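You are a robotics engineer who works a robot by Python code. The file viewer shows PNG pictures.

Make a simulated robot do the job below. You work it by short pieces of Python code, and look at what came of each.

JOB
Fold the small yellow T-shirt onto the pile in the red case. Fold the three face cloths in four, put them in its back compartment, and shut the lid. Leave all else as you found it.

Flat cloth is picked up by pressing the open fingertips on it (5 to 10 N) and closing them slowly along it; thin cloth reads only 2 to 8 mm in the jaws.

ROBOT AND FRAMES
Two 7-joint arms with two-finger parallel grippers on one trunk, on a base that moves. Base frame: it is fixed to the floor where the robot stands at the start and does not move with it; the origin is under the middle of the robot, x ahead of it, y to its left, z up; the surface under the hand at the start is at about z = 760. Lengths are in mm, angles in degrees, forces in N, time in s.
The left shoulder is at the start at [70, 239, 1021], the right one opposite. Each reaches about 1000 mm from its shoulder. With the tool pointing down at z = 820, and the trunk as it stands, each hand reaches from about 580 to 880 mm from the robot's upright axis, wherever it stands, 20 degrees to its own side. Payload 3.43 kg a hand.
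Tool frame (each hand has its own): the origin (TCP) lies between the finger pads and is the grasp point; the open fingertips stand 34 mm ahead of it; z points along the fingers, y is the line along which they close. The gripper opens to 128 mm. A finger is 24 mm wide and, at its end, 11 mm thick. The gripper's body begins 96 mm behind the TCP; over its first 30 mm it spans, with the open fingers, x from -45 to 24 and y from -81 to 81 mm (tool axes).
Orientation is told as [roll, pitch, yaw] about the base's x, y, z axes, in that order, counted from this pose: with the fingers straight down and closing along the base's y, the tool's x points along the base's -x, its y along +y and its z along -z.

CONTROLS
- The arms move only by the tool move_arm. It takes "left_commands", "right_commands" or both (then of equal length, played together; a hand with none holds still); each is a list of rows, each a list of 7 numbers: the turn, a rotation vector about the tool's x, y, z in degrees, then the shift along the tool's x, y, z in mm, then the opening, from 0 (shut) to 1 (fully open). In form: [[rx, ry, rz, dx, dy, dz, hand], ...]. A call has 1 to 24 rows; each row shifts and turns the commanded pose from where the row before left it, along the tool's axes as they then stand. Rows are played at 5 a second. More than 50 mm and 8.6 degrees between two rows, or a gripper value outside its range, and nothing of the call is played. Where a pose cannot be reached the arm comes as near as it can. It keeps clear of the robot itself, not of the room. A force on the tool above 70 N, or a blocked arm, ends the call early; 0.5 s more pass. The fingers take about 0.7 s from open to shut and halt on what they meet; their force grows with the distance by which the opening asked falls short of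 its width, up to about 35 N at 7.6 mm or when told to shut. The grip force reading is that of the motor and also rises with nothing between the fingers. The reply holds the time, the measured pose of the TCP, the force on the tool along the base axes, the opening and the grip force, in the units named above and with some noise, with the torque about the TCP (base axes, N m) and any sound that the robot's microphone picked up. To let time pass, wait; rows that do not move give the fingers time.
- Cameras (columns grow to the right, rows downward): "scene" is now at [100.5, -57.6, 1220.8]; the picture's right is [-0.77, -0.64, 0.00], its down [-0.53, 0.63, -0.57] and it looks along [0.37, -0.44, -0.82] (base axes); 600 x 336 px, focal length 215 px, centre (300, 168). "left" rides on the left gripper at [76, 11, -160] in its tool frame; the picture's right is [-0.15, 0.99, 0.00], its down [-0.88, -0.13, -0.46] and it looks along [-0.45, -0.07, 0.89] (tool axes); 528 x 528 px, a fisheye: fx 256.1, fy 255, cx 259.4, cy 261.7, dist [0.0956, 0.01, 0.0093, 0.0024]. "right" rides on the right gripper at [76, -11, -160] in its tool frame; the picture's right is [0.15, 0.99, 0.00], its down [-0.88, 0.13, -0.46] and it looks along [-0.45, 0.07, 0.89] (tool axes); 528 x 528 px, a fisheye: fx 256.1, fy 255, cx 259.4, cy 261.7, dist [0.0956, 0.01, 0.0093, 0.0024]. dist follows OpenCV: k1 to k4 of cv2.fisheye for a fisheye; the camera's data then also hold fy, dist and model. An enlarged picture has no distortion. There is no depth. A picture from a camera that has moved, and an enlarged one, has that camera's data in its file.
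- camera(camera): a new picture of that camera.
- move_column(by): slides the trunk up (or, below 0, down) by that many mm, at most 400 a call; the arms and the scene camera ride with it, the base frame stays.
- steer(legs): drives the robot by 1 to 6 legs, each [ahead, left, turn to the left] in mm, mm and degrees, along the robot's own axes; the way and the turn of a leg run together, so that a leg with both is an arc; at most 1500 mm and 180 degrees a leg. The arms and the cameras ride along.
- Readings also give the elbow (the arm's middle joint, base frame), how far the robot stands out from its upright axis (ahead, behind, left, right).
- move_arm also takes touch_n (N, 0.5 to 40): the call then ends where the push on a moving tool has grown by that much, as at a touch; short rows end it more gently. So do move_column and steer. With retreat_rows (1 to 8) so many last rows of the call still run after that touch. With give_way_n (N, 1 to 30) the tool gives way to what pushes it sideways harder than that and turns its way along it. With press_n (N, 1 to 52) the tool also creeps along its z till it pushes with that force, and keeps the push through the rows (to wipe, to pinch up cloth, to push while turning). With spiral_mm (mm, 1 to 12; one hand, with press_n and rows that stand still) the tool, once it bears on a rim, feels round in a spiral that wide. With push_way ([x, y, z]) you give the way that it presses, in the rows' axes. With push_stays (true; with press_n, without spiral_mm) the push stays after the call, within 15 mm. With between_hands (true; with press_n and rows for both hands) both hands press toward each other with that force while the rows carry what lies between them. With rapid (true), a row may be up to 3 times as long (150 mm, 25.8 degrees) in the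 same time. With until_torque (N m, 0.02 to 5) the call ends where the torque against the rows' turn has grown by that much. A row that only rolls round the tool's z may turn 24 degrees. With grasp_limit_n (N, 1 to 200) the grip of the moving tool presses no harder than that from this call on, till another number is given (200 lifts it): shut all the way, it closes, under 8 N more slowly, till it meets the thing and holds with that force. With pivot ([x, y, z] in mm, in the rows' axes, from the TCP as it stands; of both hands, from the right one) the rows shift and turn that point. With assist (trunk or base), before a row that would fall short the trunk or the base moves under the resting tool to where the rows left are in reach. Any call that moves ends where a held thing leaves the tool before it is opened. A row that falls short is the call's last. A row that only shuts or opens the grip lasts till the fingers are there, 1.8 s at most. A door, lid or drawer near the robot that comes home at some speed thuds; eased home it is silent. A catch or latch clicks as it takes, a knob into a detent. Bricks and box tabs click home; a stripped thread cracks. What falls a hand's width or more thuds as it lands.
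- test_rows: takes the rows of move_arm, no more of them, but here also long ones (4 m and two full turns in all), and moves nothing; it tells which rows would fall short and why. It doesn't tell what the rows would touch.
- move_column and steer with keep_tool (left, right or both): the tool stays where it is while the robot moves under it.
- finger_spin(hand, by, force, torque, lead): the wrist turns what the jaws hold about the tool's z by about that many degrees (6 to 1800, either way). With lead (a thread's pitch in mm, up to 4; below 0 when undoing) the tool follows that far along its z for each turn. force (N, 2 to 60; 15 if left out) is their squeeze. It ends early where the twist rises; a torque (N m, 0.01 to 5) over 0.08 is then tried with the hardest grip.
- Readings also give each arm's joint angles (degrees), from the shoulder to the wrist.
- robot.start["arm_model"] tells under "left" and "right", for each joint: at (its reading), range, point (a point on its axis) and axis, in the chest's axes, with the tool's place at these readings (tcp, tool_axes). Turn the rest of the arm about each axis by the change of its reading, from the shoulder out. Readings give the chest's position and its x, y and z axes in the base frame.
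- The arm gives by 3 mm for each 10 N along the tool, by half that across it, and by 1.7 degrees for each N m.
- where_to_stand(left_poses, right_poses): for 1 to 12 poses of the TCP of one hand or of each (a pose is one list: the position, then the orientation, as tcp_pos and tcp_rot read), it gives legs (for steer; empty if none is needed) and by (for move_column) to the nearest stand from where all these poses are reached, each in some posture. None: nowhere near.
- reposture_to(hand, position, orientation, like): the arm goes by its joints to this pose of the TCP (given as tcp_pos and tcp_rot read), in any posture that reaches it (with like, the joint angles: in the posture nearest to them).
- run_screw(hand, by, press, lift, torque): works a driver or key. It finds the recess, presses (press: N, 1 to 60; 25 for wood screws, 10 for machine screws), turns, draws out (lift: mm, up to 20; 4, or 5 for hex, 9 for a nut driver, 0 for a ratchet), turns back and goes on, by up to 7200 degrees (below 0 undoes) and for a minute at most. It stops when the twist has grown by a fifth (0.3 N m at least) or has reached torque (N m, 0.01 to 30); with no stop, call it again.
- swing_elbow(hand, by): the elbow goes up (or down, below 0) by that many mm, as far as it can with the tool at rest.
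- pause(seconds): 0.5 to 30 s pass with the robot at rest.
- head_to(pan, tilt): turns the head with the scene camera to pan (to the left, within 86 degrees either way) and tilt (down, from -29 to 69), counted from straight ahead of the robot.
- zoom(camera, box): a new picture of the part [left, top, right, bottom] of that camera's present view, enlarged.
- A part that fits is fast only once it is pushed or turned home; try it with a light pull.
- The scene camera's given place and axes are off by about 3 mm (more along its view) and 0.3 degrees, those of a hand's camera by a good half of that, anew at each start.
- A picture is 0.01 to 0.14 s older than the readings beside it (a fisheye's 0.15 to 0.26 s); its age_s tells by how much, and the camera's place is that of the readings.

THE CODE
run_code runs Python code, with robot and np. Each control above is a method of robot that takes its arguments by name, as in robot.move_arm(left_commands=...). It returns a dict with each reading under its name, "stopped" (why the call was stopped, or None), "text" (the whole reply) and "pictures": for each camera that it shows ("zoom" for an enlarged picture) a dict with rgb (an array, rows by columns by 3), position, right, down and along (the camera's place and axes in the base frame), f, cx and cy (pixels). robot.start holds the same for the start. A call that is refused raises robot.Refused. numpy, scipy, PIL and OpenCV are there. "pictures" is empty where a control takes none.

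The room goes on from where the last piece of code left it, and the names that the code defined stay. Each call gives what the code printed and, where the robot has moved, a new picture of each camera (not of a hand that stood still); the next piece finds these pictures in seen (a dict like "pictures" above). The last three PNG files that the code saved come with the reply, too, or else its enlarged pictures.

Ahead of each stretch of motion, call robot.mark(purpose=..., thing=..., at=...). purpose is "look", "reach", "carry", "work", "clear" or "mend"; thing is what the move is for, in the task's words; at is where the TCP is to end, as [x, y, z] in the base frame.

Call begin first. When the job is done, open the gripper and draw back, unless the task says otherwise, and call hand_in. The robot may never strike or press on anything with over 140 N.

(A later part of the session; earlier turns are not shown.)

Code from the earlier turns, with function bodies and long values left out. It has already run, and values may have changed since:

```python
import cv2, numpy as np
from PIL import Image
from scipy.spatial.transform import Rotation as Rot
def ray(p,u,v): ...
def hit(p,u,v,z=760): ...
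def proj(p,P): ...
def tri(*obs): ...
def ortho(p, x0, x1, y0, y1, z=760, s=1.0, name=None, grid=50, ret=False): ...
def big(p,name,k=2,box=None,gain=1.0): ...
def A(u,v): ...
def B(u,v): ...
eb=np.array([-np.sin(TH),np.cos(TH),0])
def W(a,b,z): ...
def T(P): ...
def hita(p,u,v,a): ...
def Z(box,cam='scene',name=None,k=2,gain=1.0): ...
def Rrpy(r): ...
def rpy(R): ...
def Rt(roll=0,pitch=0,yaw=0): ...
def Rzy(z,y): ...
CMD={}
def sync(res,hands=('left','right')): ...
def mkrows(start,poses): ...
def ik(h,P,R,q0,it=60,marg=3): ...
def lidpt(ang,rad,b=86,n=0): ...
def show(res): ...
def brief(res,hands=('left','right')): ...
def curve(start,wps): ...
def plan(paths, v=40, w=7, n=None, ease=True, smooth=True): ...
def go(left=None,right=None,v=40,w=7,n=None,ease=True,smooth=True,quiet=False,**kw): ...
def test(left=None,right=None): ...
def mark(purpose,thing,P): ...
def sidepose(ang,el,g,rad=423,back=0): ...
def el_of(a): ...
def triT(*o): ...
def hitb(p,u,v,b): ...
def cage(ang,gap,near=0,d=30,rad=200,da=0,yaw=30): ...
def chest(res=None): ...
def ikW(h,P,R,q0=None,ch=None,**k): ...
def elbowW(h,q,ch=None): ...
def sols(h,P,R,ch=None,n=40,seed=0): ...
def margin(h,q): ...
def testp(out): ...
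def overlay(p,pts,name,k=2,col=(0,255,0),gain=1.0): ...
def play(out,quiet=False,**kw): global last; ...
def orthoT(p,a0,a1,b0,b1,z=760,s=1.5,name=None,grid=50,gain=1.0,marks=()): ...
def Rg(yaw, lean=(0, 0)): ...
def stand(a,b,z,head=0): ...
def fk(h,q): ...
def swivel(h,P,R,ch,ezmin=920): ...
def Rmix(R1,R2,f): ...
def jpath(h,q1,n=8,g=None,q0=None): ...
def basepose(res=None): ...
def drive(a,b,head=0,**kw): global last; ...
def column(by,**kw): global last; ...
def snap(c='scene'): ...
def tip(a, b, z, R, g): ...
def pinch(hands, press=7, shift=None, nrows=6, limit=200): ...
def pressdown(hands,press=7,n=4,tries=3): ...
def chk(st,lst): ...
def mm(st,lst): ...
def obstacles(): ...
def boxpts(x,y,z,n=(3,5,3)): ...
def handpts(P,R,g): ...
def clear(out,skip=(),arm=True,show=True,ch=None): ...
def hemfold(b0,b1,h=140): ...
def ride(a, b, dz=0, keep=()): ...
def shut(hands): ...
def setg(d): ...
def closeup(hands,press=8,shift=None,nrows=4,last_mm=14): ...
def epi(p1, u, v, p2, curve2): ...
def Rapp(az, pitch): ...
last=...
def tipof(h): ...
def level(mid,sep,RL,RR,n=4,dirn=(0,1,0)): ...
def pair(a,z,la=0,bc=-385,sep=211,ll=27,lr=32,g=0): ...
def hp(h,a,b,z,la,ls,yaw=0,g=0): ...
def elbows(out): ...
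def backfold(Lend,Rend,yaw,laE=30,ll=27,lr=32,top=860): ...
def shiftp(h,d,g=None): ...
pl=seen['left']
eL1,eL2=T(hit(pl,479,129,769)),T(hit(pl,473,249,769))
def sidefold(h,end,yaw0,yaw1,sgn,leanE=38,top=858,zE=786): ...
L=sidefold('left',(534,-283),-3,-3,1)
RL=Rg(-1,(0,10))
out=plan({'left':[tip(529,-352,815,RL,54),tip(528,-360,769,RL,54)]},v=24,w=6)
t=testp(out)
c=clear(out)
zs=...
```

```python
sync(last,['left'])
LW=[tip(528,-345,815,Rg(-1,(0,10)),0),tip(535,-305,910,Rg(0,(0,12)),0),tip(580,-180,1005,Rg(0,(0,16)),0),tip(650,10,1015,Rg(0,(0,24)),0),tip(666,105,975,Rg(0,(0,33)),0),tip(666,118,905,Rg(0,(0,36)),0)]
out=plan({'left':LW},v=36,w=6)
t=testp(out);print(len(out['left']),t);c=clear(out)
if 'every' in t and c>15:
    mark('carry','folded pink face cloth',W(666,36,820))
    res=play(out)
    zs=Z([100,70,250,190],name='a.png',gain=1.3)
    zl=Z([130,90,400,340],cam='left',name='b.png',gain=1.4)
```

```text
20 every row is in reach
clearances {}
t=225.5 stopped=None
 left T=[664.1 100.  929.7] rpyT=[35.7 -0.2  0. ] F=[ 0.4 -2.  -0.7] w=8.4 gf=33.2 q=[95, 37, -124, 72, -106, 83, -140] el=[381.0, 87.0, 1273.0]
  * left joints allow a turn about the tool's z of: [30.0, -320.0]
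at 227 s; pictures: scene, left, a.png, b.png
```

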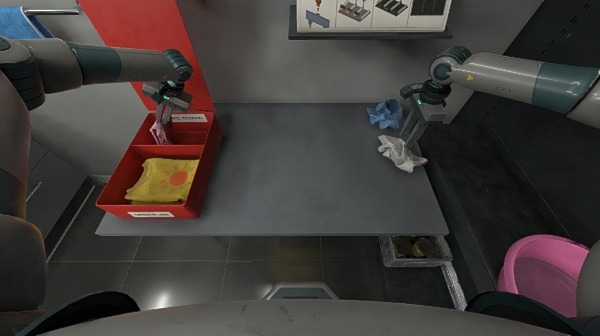

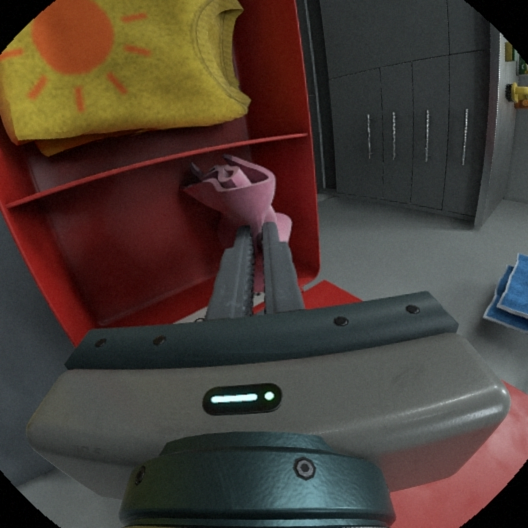

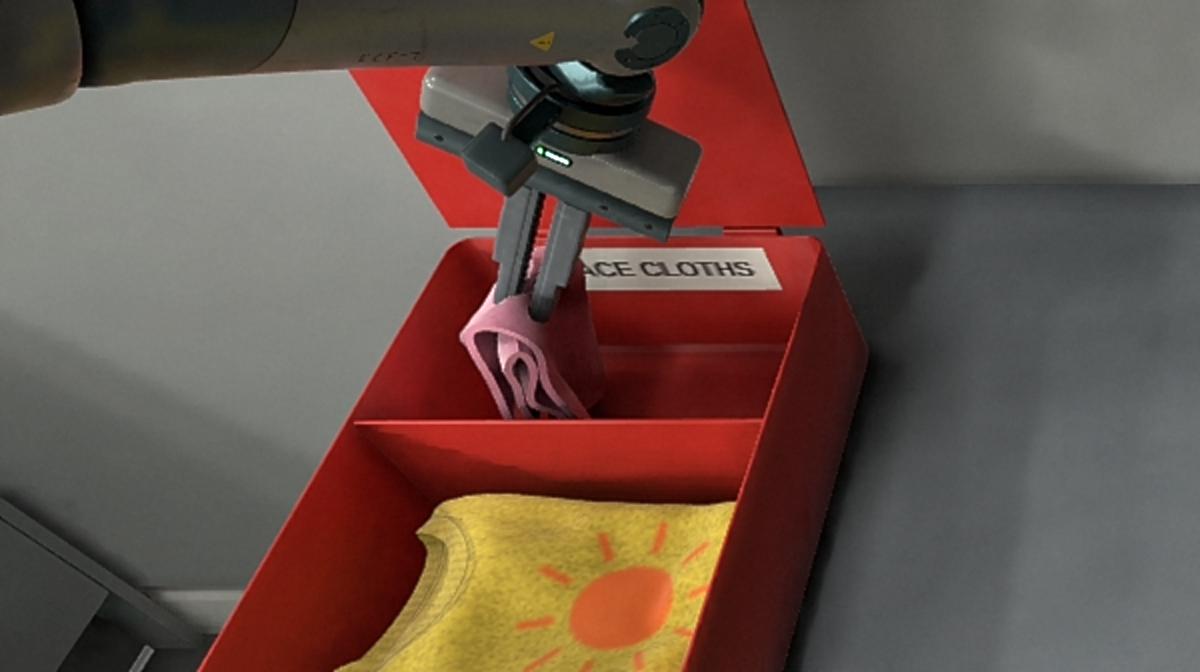

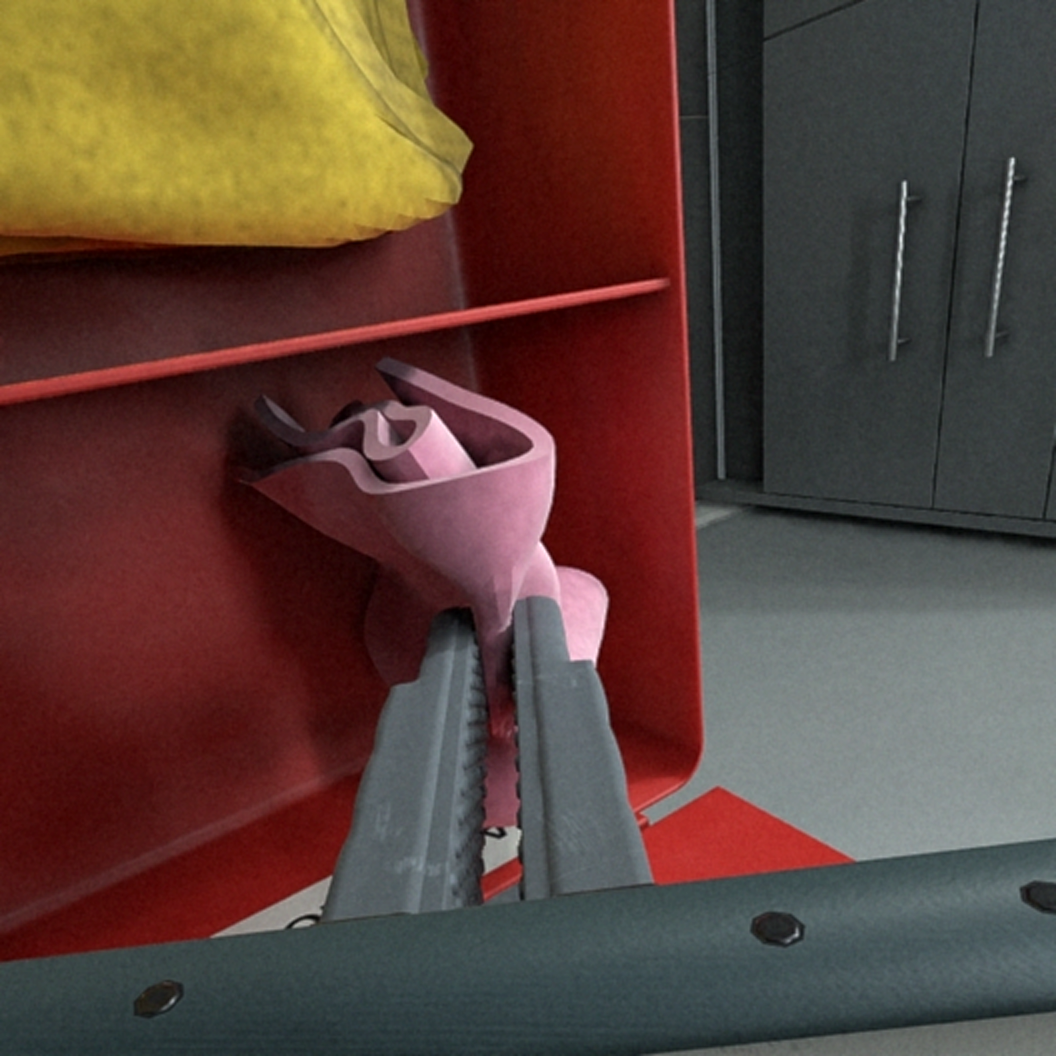

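```python
print(T(zl['position']))
for z in (775,790,805): print(z,[T(hit(zl,u,v,z))[:2] for u,v in ((243,482),(262,400),(345,412),(385,362),(370,660))])
print(triT((zs,465,335),(zl,552,440)),triT((zs,517,352),(zl,378,455)))
```

```text
[ 588.    15.  1065.8]
775 [array([629.8, 105.9]), array([606. , 119.8]), array([615.1, 148.6]), array([601.7, 168.2]), array([706.9, 136. ])]
790 [array([627.7, 101.2]), array([605. , 114.4]), array([613.7, 141.7]), array([601. , 160.3]), array([700.8, 129.7])]
805 [array([625.5,  96.5]), array([604.1, 109. ]), array([612.3, 134.8]), array([600.3, 152.4]), array([694.7, 123.5])]
(array([615.5, 126.3, 921.1]), [0.2, 0.2]) (array([610.3,  93.7, 911.6]), [2.9, 2.9])
at 227 s; pictures: none, as the robot has not moved
```

```python
LW=[tip(667,158,898,Rg(0,(0,38)),0),tip(667,148,882,Rg(0,(0,38)),0),tip(667,100,870,Rg(0,(0,34)),0),tip(667,56,838,Rg(0,(0,24)),0),tip(667,35,805,Rg(0,(0,14)),0),tip(667,30,789,Rg(0,(0,10)),0)]
out=plan({'left':LW},v=17,w=5)
t=testp(out);print(len(out['left']),t);c=clear(out)
if 'every' in t and c>10:
    res=play(out)
    zl=Z([130,90,440,340],cam='left',name='b.png',gain=1.7)
```

```text
13 every row is in reach
clearances {('left', 'caseR'): (29, 12), ('left', 'lid'): (37, 11)}
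t=230.7 stopped=None
 left T=[666.6  23.2 822.4] rpyT=[10.3 -0.1  0.5] F=[ 0.3 -0.5  0. ] w=8.3 gf=32.7 q=[83, 38, -112, 65, -93, 68, -149] el=[376.0, 89.0, 1204.0]
  * left joints allow a turn about the tool's z of: [20.0, -320.0]
at 231 s; pictures: scene, left, b.png
```

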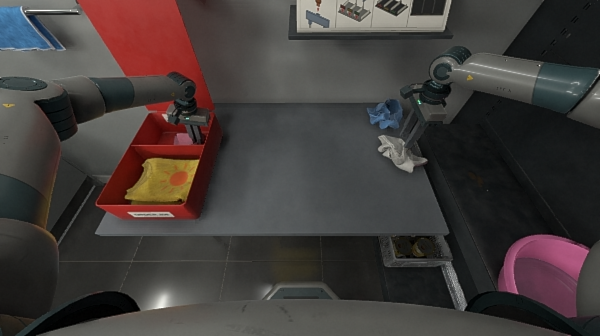

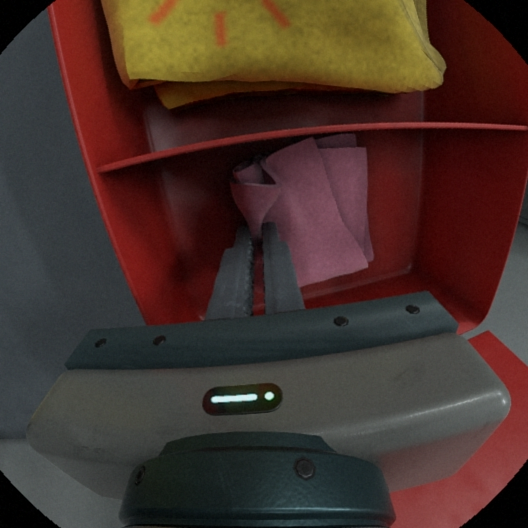

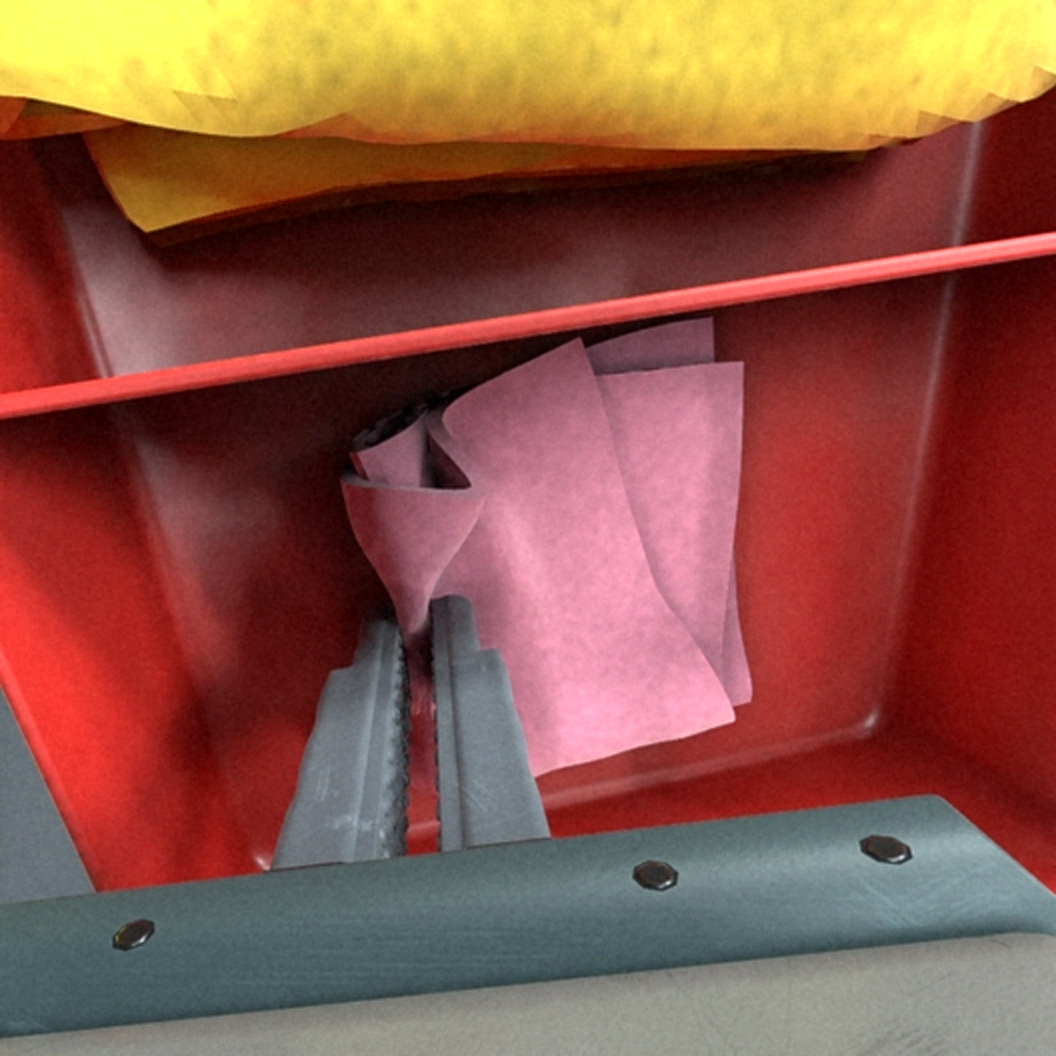

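```python
mark('clear','folded pink face cloth',W(660,20,950))
res=go(left=[shiftp('left',(0,0,-4))],n=1,quiet=True)
setg({'left':22})
out=plan({'left':[tip(667,16,790,Rg(0,(0,10)),26),tip(667,4,815,Rg(0,(0,6)),26),tip(664,10,870,Rg(0,(0,2)),26),tip(655,20,925,Rg(0),26)]},v=20,w=5)
t=testp(out);print(len(out['left']),t);c=clear(out)
if 'every' in t and c>6:
    res=play(out)
    zl=Z([150,90,420,320],cam='left',name='b.png',gain=1.7)
    orthoT(zl,570,770,-60,230,z=778,s=3.5,name='a.png',grid=25)
    zs=Z([120,95,240,175],name='c.png',gain=1.5)
```

```text
9 every row is in reach
clearances {('left', 'caseR'): (7, 1), ('left', 'lid'): (37, 0)}
t=238.8 stopped=None
 left T=[655.4  18.7 959.1] rpyT=[0.1 0.  0.4] F=[-0.2 -0.5  0. ] w=26.3 gf=0.1 q=[93, 46, -106, 74, -84, 77, -153] el=[342.0, 138.0, 1270.0]
  * left joints allow a turn about the tool's z of: [10.0, -330.0]
at 239 s; pictures: scene, left, b.png, a.png, c.png
```

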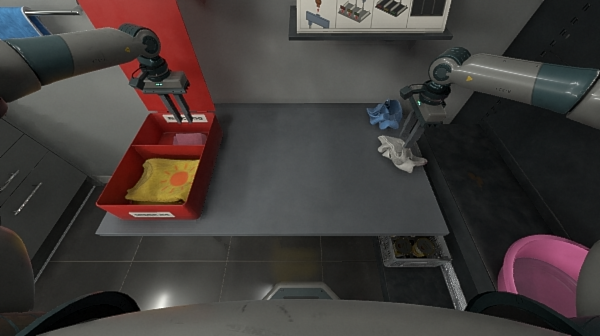

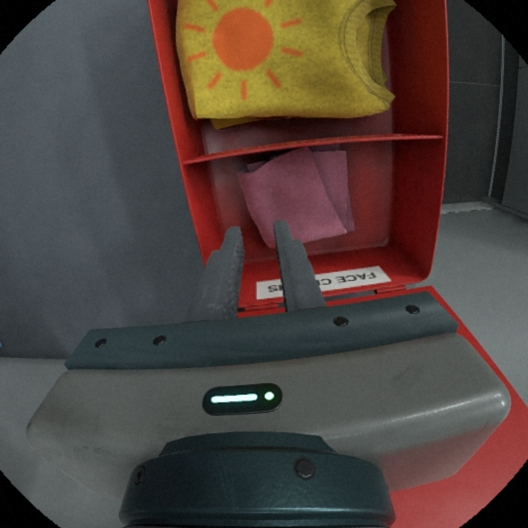

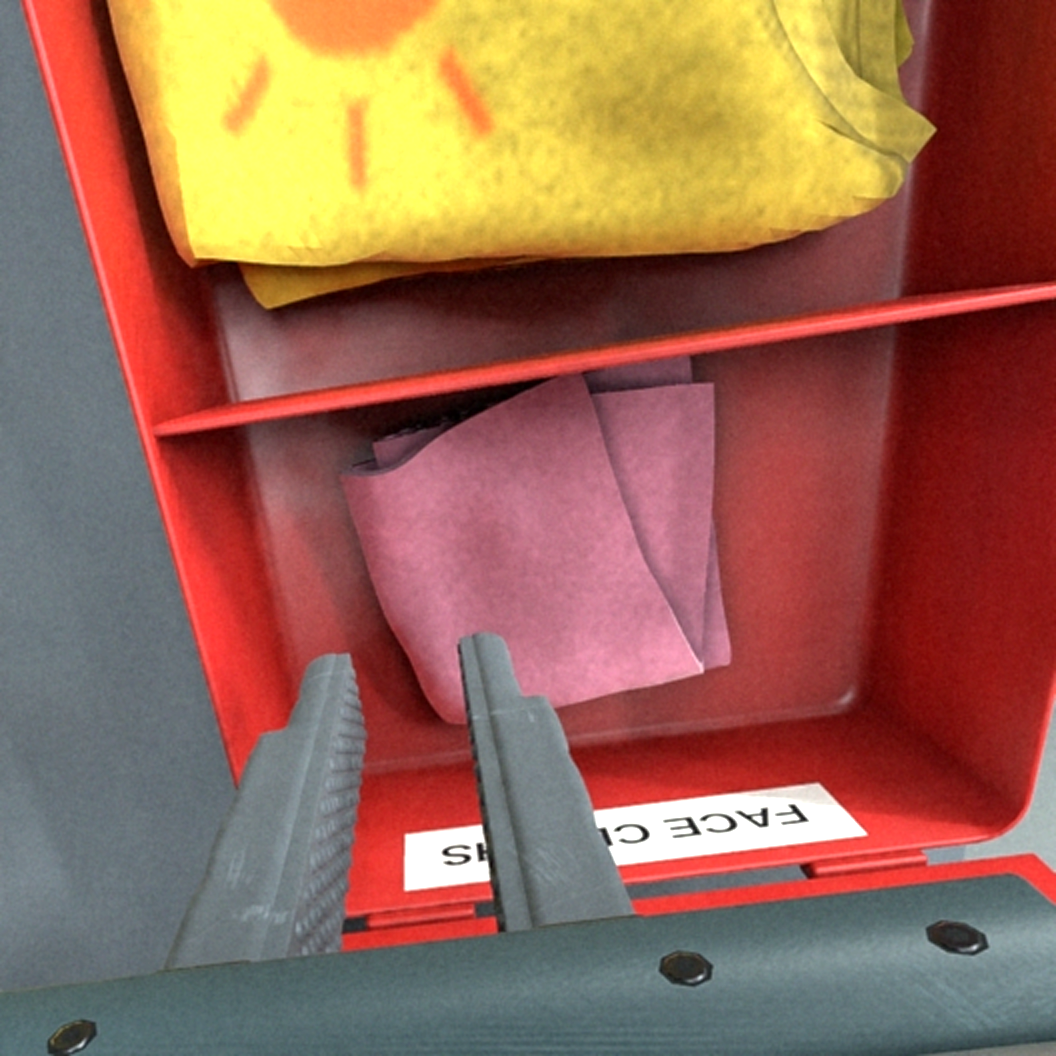

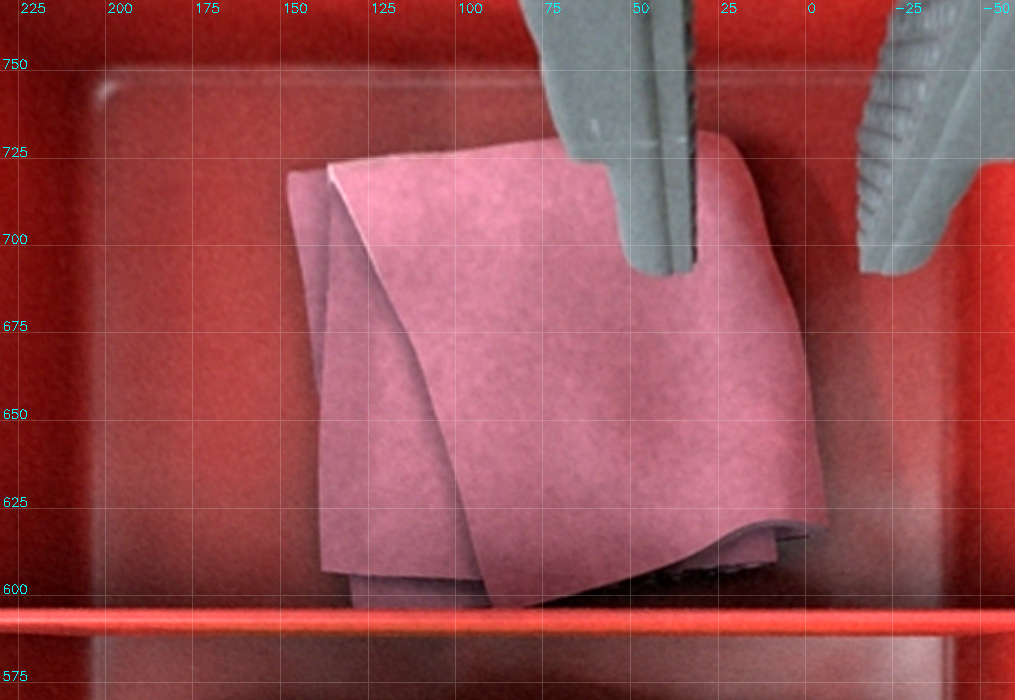

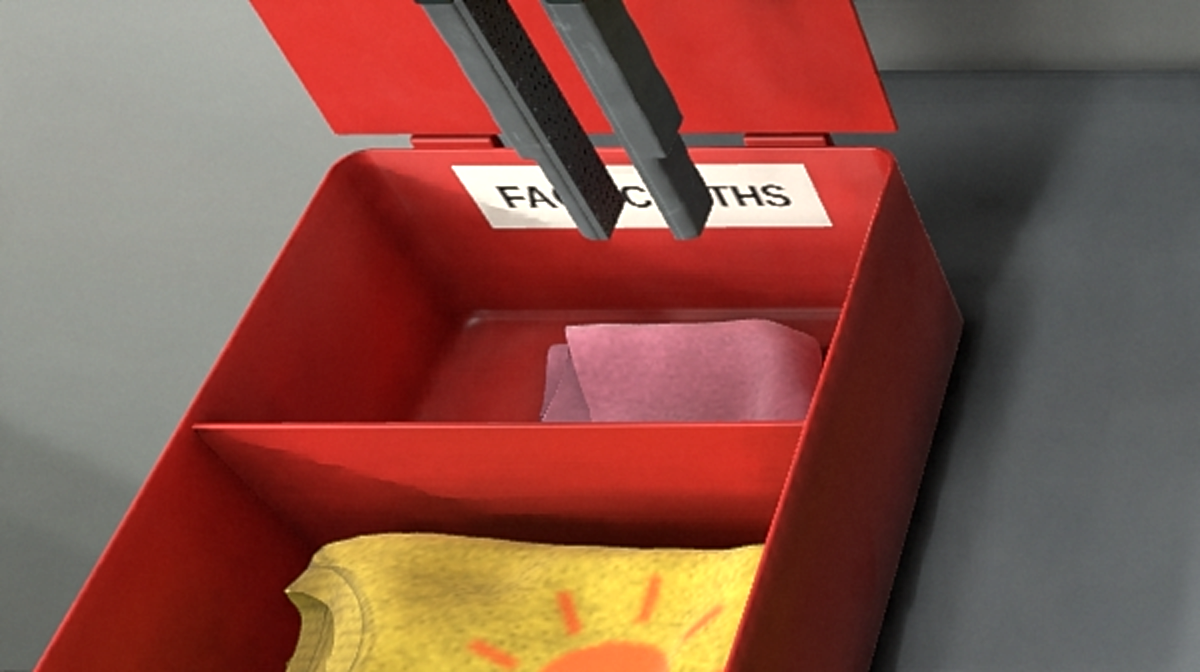

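```python
RL=Rg(-4,(0,-3))
out=plan({'left':[tip(632,80,870,Rg(-2,(0,-2)),60),tip(626,94,805,RL,66),tip(626,94,777,RL,66)]},v=26,w=5)
t=testp(out);print(len(out['left']),t);c=clear(out)
if 'every' in t and c>10:
    mark('mend','top layer of the pink face cloth',out['left'][-1][0])
    res=play(out)
    ok=pressdown(['left'],3.5,n=3)
    zl=Z([150,110,400,320],cam='left',name='b.png',gain=1.8)
```

```text
8 every row is in reach
clearances {('left', 'caseL'): (39, 7), ('left', 'caseD'): (26, 6)}
t=240.7 stopped=None
 left T=[625.8  94.8 812.6] rpyT=[-2.9  0.  -3.5] F=[-0.1  0.2  2.8] w=65.2 gf=0.1 q=[80, 49, -108, 64, -82, 64, -170] el=[320.0, 154.0, 1195.0]
  * left joints allow a turn about the tool's z of: [0.0, -350.0]
press {'left': (np.float64(3.3), array([625.5,  94.8, 812.4]))}
at 242 s; pictures: scene, left, b.png
```

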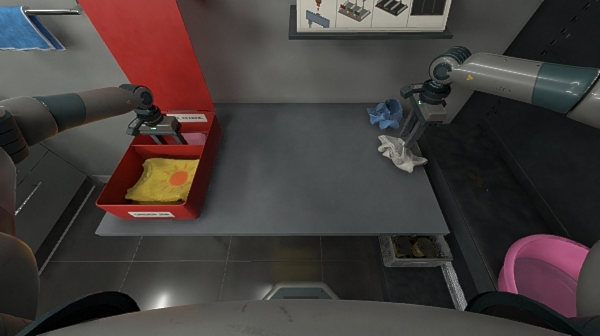

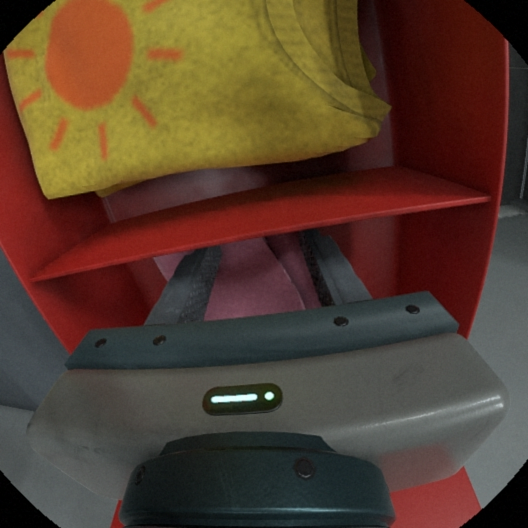

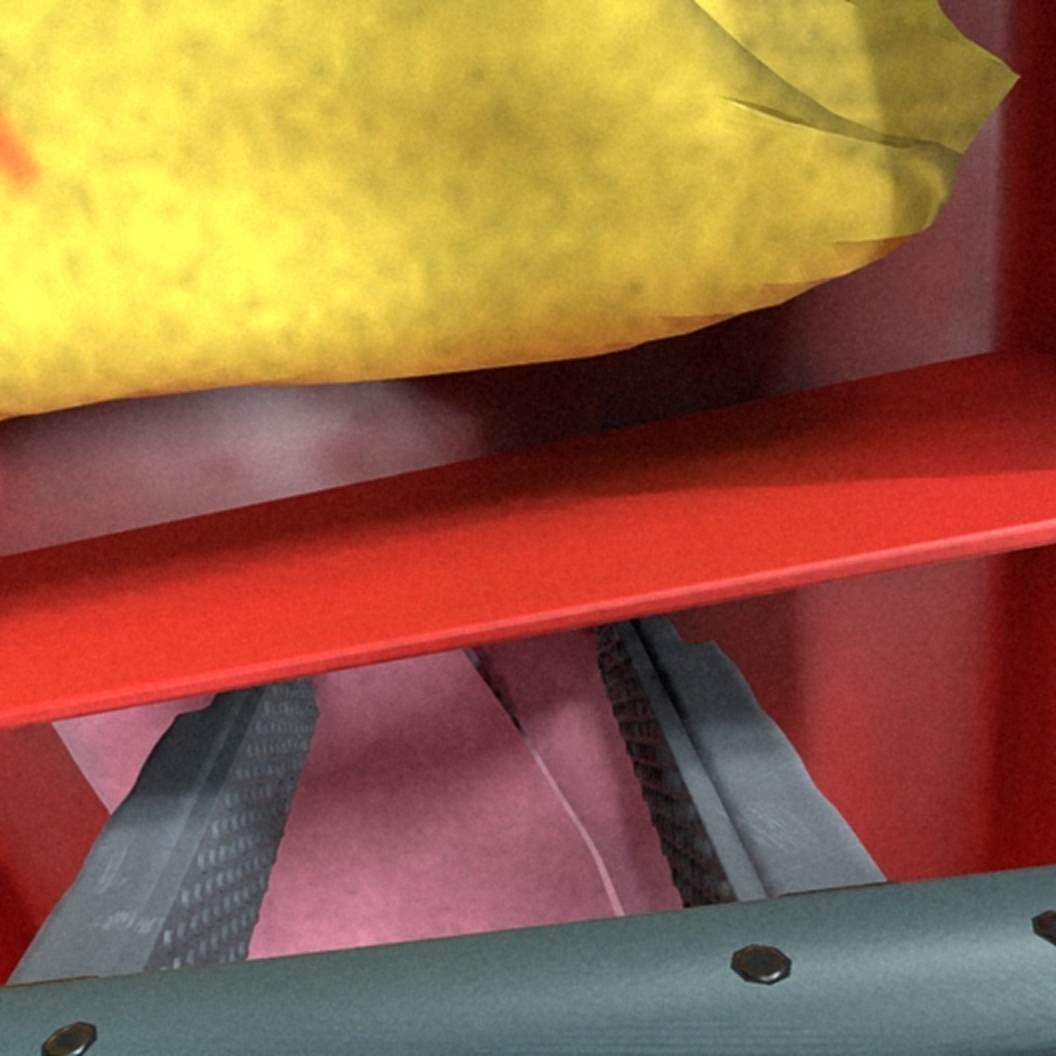

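```python
import inspect
p=snap('left');Image.fromarray(cv2.resize(p['rgb'],None,fx=1.8,fy=1.8,interpolation=cv2.INTER_CUBIC)).save('l.png')
orthoT(p,560,780,-70,240,z=780,s=3,name='lo.png',grid=20,gain=1.2)
s=snap('scene');Image.fromarray(cv2.resize(s['rgb'],None,fx=2,fy=2,interpolation=cv2.INTER_CUBIC)).save('s.png')
brief(last)
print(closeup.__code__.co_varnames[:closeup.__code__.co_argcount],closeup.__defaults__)
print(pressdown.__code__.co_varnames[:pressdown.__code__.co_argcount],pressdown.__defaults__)
import dis
```

```text
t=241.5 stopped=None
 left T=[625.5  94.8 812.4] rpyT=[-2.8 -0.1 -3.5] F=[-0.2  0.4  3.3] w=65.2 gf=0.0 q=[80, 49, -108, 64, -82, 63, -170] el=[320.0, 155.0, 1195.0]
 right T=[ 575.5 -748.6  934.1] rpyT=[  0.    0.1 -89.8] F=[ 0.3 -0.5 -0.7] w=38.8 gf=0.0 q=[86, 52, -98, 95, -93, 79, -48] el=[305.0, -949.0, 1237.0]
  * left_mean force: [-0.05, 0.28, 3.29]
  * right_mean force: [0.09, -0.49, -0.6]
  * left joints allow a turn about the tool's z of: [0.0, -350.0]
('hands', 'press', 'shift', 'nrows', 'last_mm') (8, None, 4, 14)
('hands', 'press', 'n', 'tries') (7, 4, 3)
at 242 s; pictures: l.png, lo.png, s.png
```

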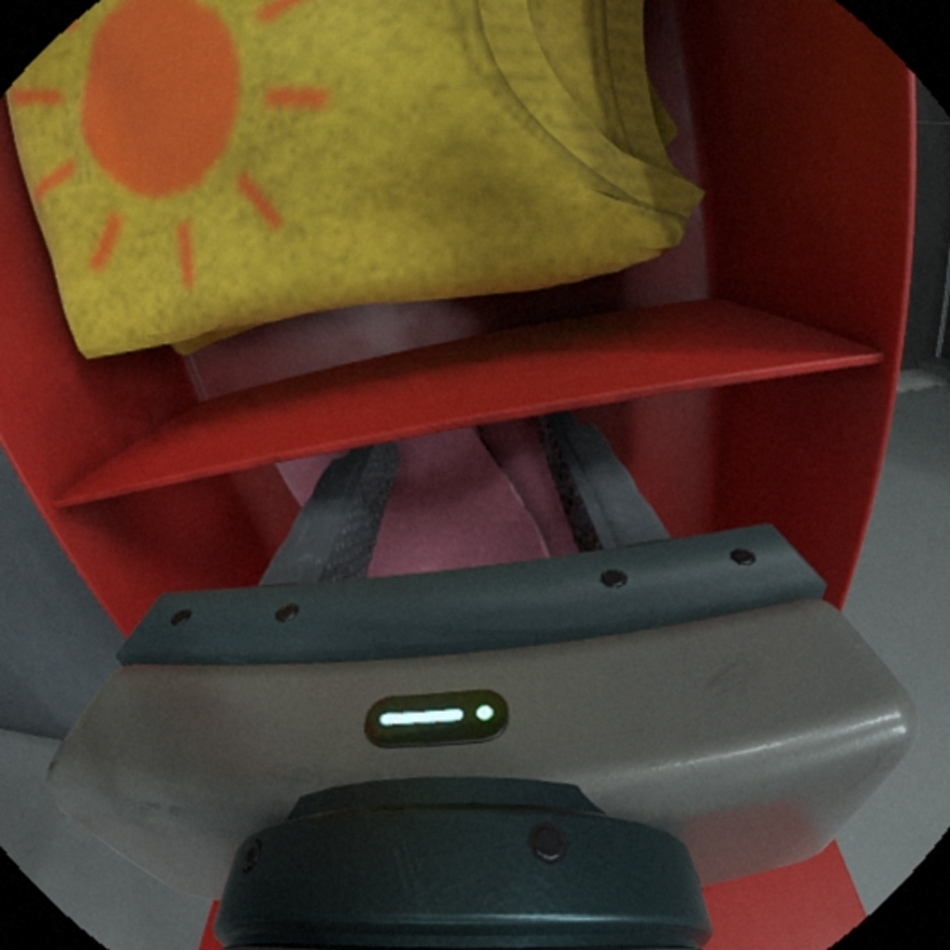

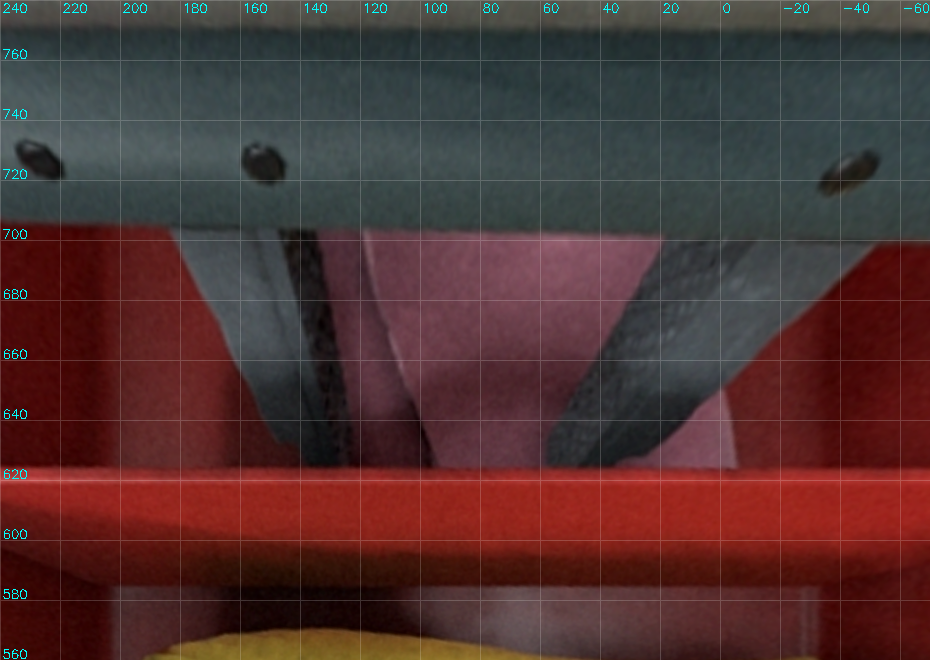

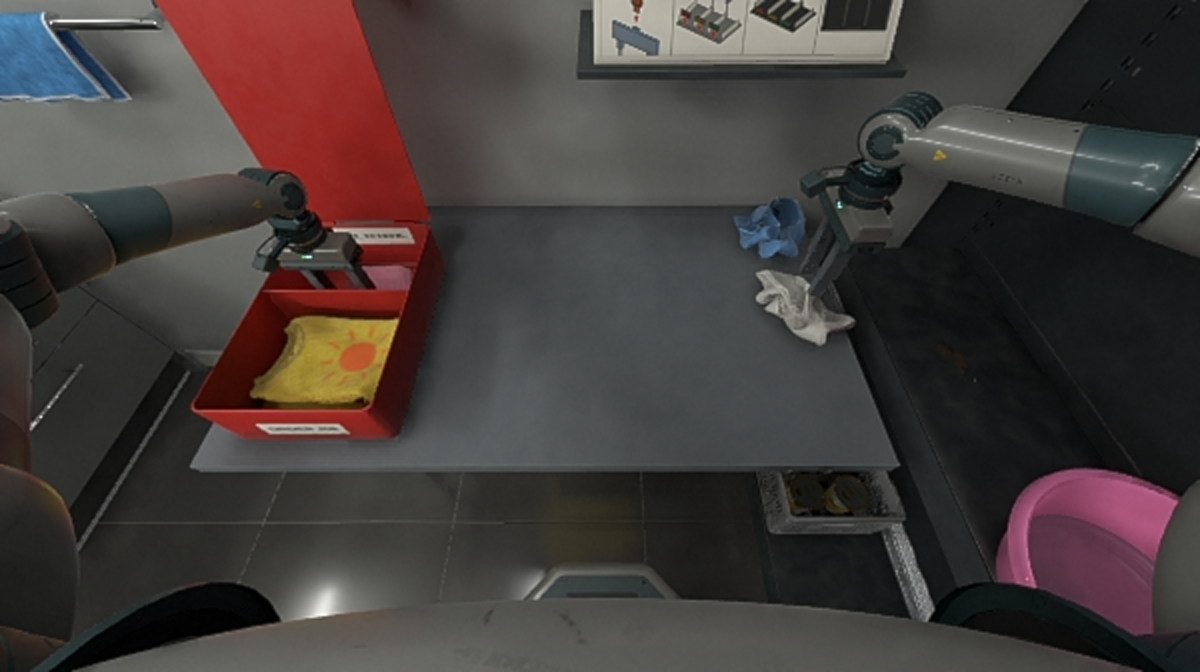

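```python
P,R,g=CMD['left']
yv=R[:,1].copy(); 
if yv@eb<0: yv=-yv
yv[2]=0; yv/=np.linalg.norm(yv)
mark('mend','pink face cloth',P+yv*14)
gs=np.linspace(65,37,8)[1:]
out={'left':[(P+yv*(65-x)/2,R,x/128) for x in gs]+[(P+yv*14,R,37/128)]}
res=play(out,press_n=3.5)
p=res['pictures']['left']
orthoT(p,560,780,-70,240,z=780,s=3,name='lo.png',grid=20,gain=1.2)
```

```text
t=243.4 stopped=None
 left T=[626.4 107.6 812.3] rpyT=[-3.  -0.2 -3.7] F=[-0.1 -0.7  3.8] w=36.3 gf=1.1 q=[79, 50, -107, 62, -81, 64, -172] el=[317.0, 156.0, 1193.0]
  * left joints allow a turn about the tool's z of: [0.0, -340.0]
Traceback (most recent call last):
  File "code104", line 10, in <module>
    p=res['pictures']['left']
      ~~~~~~~~~~~~~~~^^^^^^^^
KeyError: 'left'
at 243 s; pictures: scene, left
```

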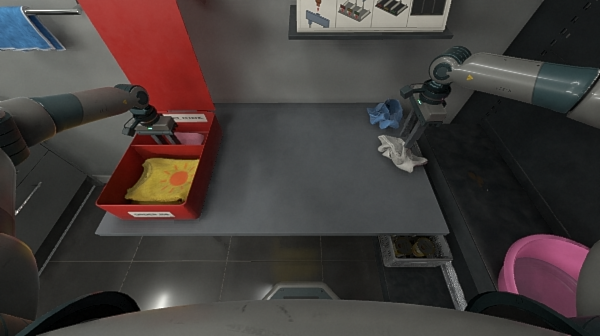

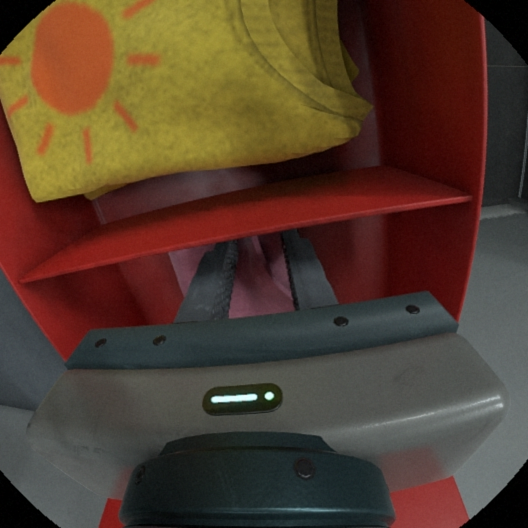

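```python
t=tipof('left');print(t)
R=CMD['left'][1]
path=[tip(t[0],t[1],t[2]+25,R,37),tip(655,100,880,Rg(-2,(0,0)),45),tip(690,90,935,Rg(0,(0,0)),50)]
out=plan({'left':path},v=35)
print(clear(out),testp(out))
mark('clear','pink face cloth',path[-1][0])
res=play(out)
p=snap('left')
orthoT(p,560,780,-70,240,z=778,s=3,name='lo.png',grid=20,gain=1.3)
```

```text
[626.4 105.9 778.3]
clearances {('left', 'caseD'): (28, 0), ('left', 'lid'): (35, 5)}
28 every row is in reach
t=245.1 stopped=None
 left T=[690.1  90.4 967.5] rpyT=[0.3 0.2 0. ] F=[-0.4 -0.3 -0.3] w=49.0 gf=0.1 q=[92, 44, -104, 56, -82, 80, -168] el=[353.0, 125.0, 1261.0]
  * left joints allow a turn about the tool's z of: [0.0, -350.0]
at 245 s; pictures: scene, left, lo.png
```

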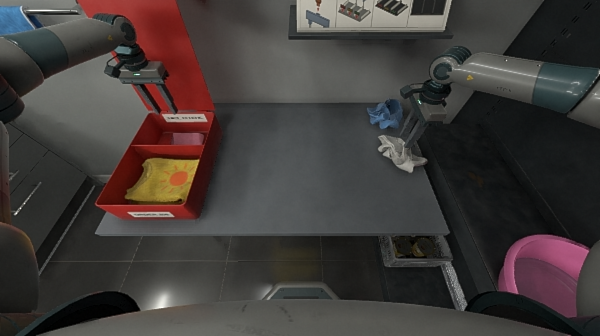

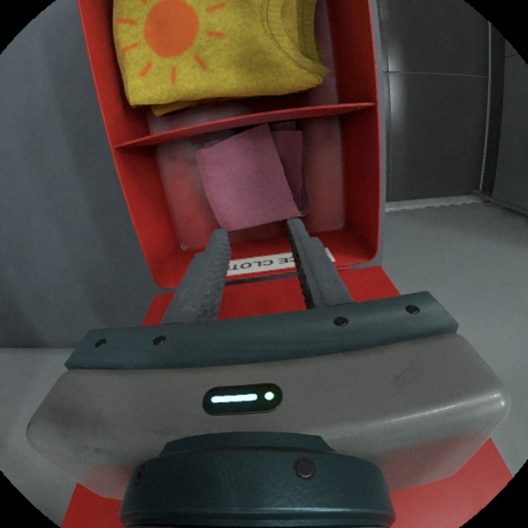

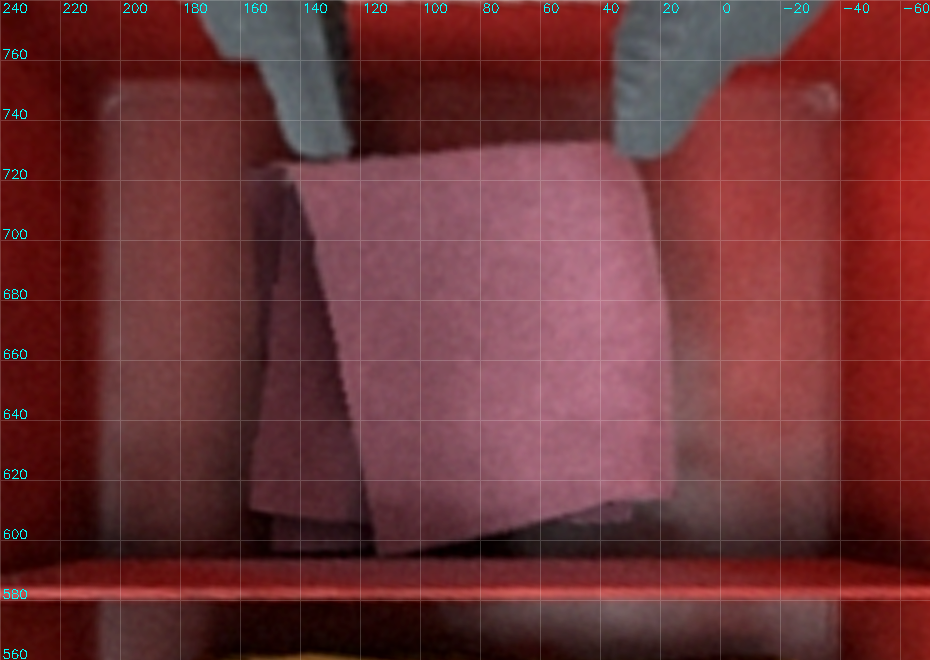

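```python
pr=snap('right');Image.fromarray(cv2.resize(pr['rgb'],None,fx=1.8,fy=1.8,interpolation=cv2.INTER_CUBIC)).save('r.png')
print(T(pr['position']))
uv=proj(pr,W(640,-800,780));print(uv)
u,v=uv
zr=Z([int(u-110),int(v-110),int(u+110),int(v+110)],'right','zr.png',k=2)
zs=Z([360,90,450,180],'scene','zs.png',k=2)
print(zr['rgb'].shape,zs['rgb'].shape)
```

```text
[ 564.  -673.3 1094.2]
[301.2 246.2]
(1056, 1056, 3) (672, 1200, 3)
at 245 s; pictures: r.png, zr.png, zs.png
```

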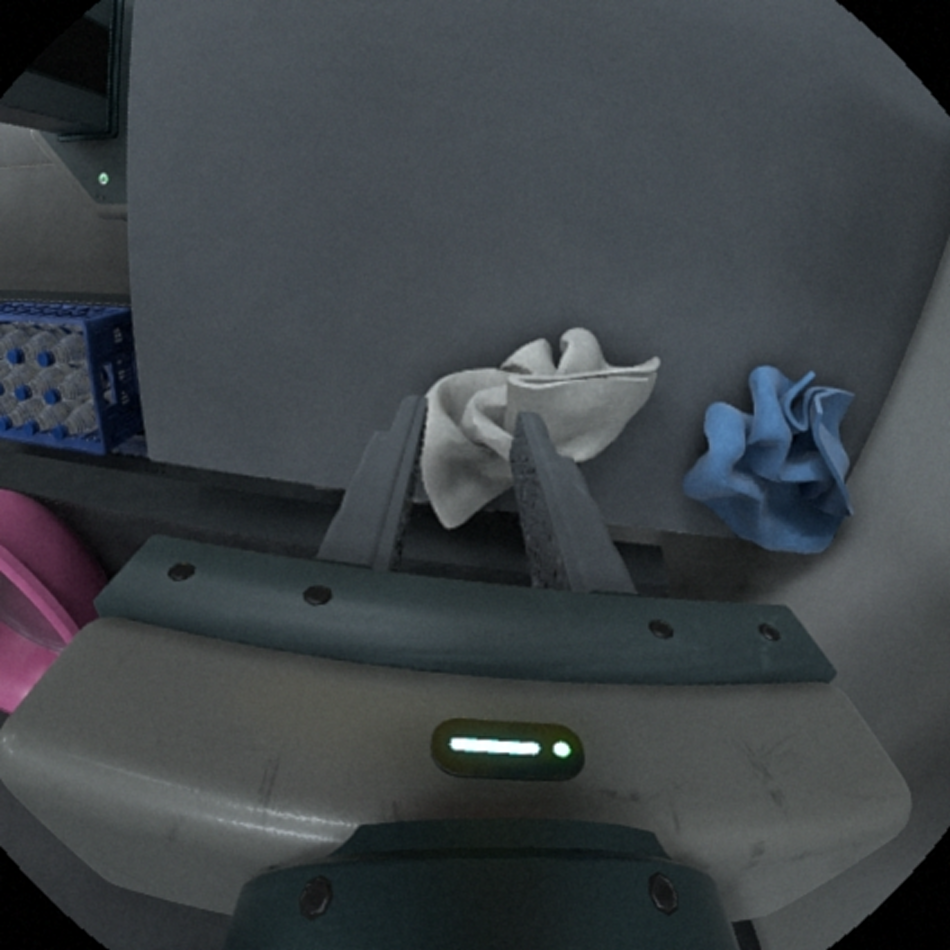

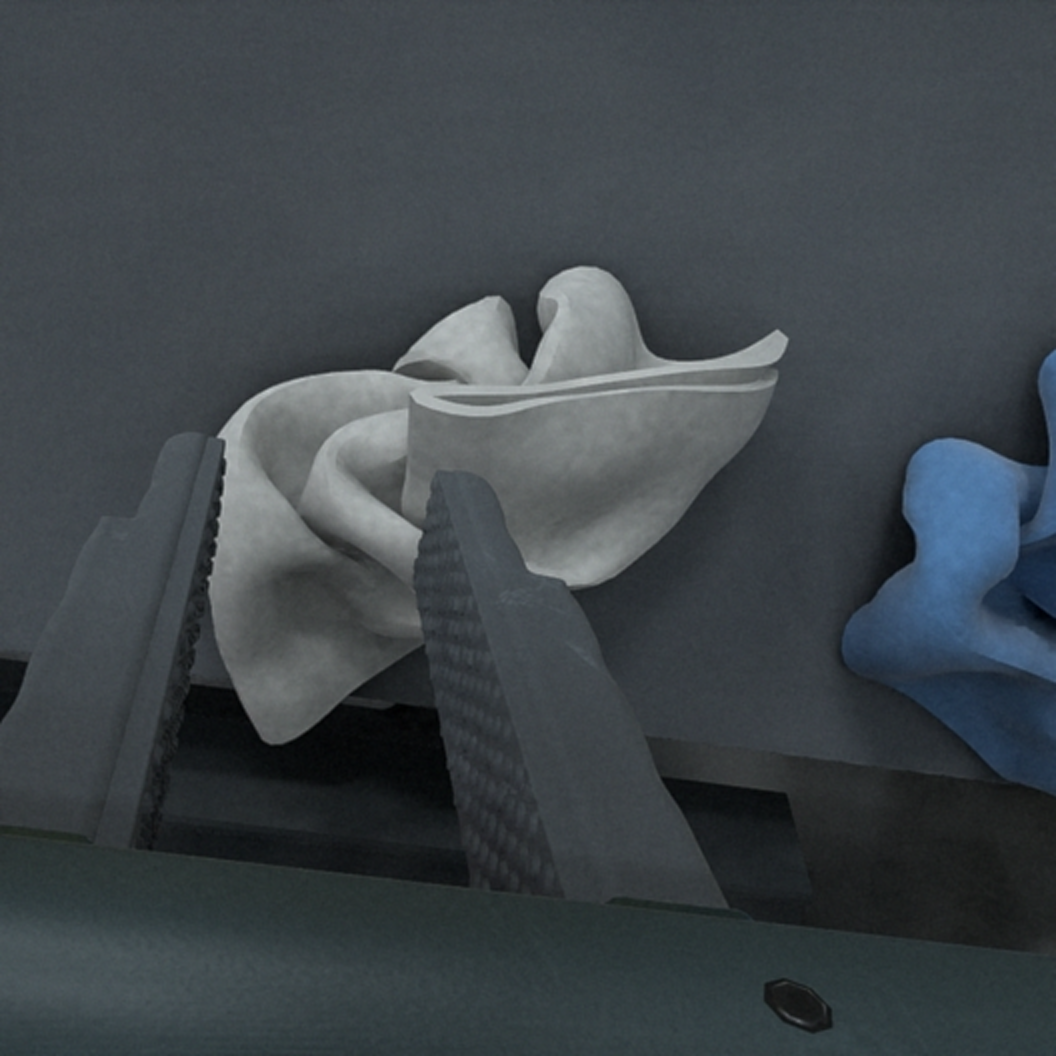

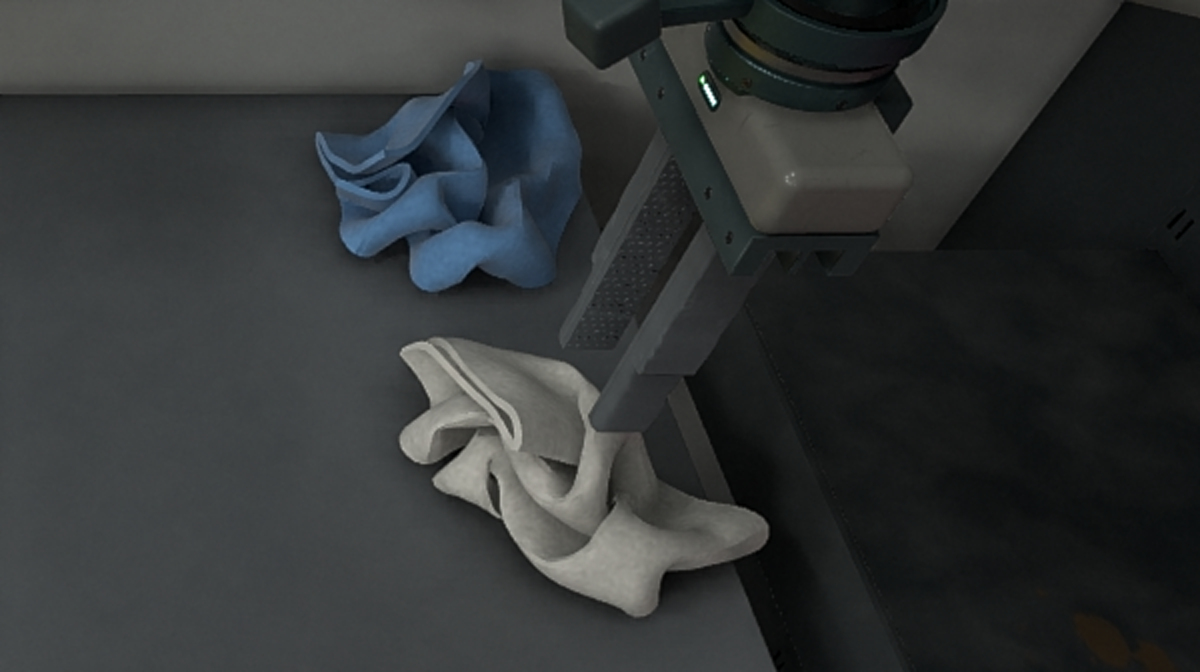

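```python
P0=hit(zr,775,350,800);print(P0)
uv=proj(pr,W(*P0) if abs(P0[1])>600 and P0[0]>600 else P0);print(uv)
u,v=uv
zr2=Z([int(u-55),int(v-35),int(u+33),int(v+53)],'right','zr2.png',k=2,gain=1.2)
zs2=Z([365,120,421,152],'scene','zs2.png',k=2,gain=1.4)
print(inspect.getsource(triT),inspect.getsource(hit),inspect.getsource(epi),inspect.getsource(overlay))
print(triT(zr,(782,335),zs,(403,350)),triT(zr,(776,375),zs,(438,340)),triT(zr,(413,394),zs,(515,448)))
```

```text
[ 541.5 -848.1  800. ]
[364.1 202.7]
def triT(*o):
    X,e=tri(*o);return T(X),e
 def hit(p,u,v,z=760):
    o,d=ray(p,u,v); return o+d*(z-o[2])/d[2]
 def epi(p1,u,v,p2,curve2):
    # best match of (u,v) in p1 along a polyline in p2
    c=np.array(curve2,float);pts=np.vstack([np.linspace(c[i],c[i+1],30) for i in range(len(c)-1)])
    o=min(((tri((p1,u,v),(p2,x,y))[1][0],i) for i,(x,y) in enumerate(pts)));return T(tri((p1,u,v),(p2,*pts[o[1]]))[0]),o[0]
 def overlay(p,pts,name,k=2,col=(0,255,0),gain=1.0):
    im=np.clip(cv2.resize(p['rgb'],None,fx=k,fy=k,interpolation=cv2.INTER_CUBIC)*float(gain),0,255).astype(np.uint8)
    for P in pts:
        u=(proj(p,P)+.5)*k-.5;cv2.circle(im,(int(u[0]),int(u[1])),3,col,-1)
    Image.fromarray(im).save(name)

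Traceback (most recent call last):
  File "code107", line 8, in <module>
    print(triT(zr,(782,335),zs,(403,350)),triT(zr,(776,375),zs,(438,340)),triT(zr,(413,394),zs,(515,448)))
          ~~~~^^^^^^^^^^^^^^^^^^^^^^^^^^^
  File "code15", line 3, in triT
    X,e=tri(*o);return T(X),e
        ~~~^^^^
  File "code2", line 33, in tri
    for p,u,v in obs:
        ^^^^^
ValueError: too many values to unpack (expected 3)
at 245 s; pictures: zr2.png, zs2.png
```

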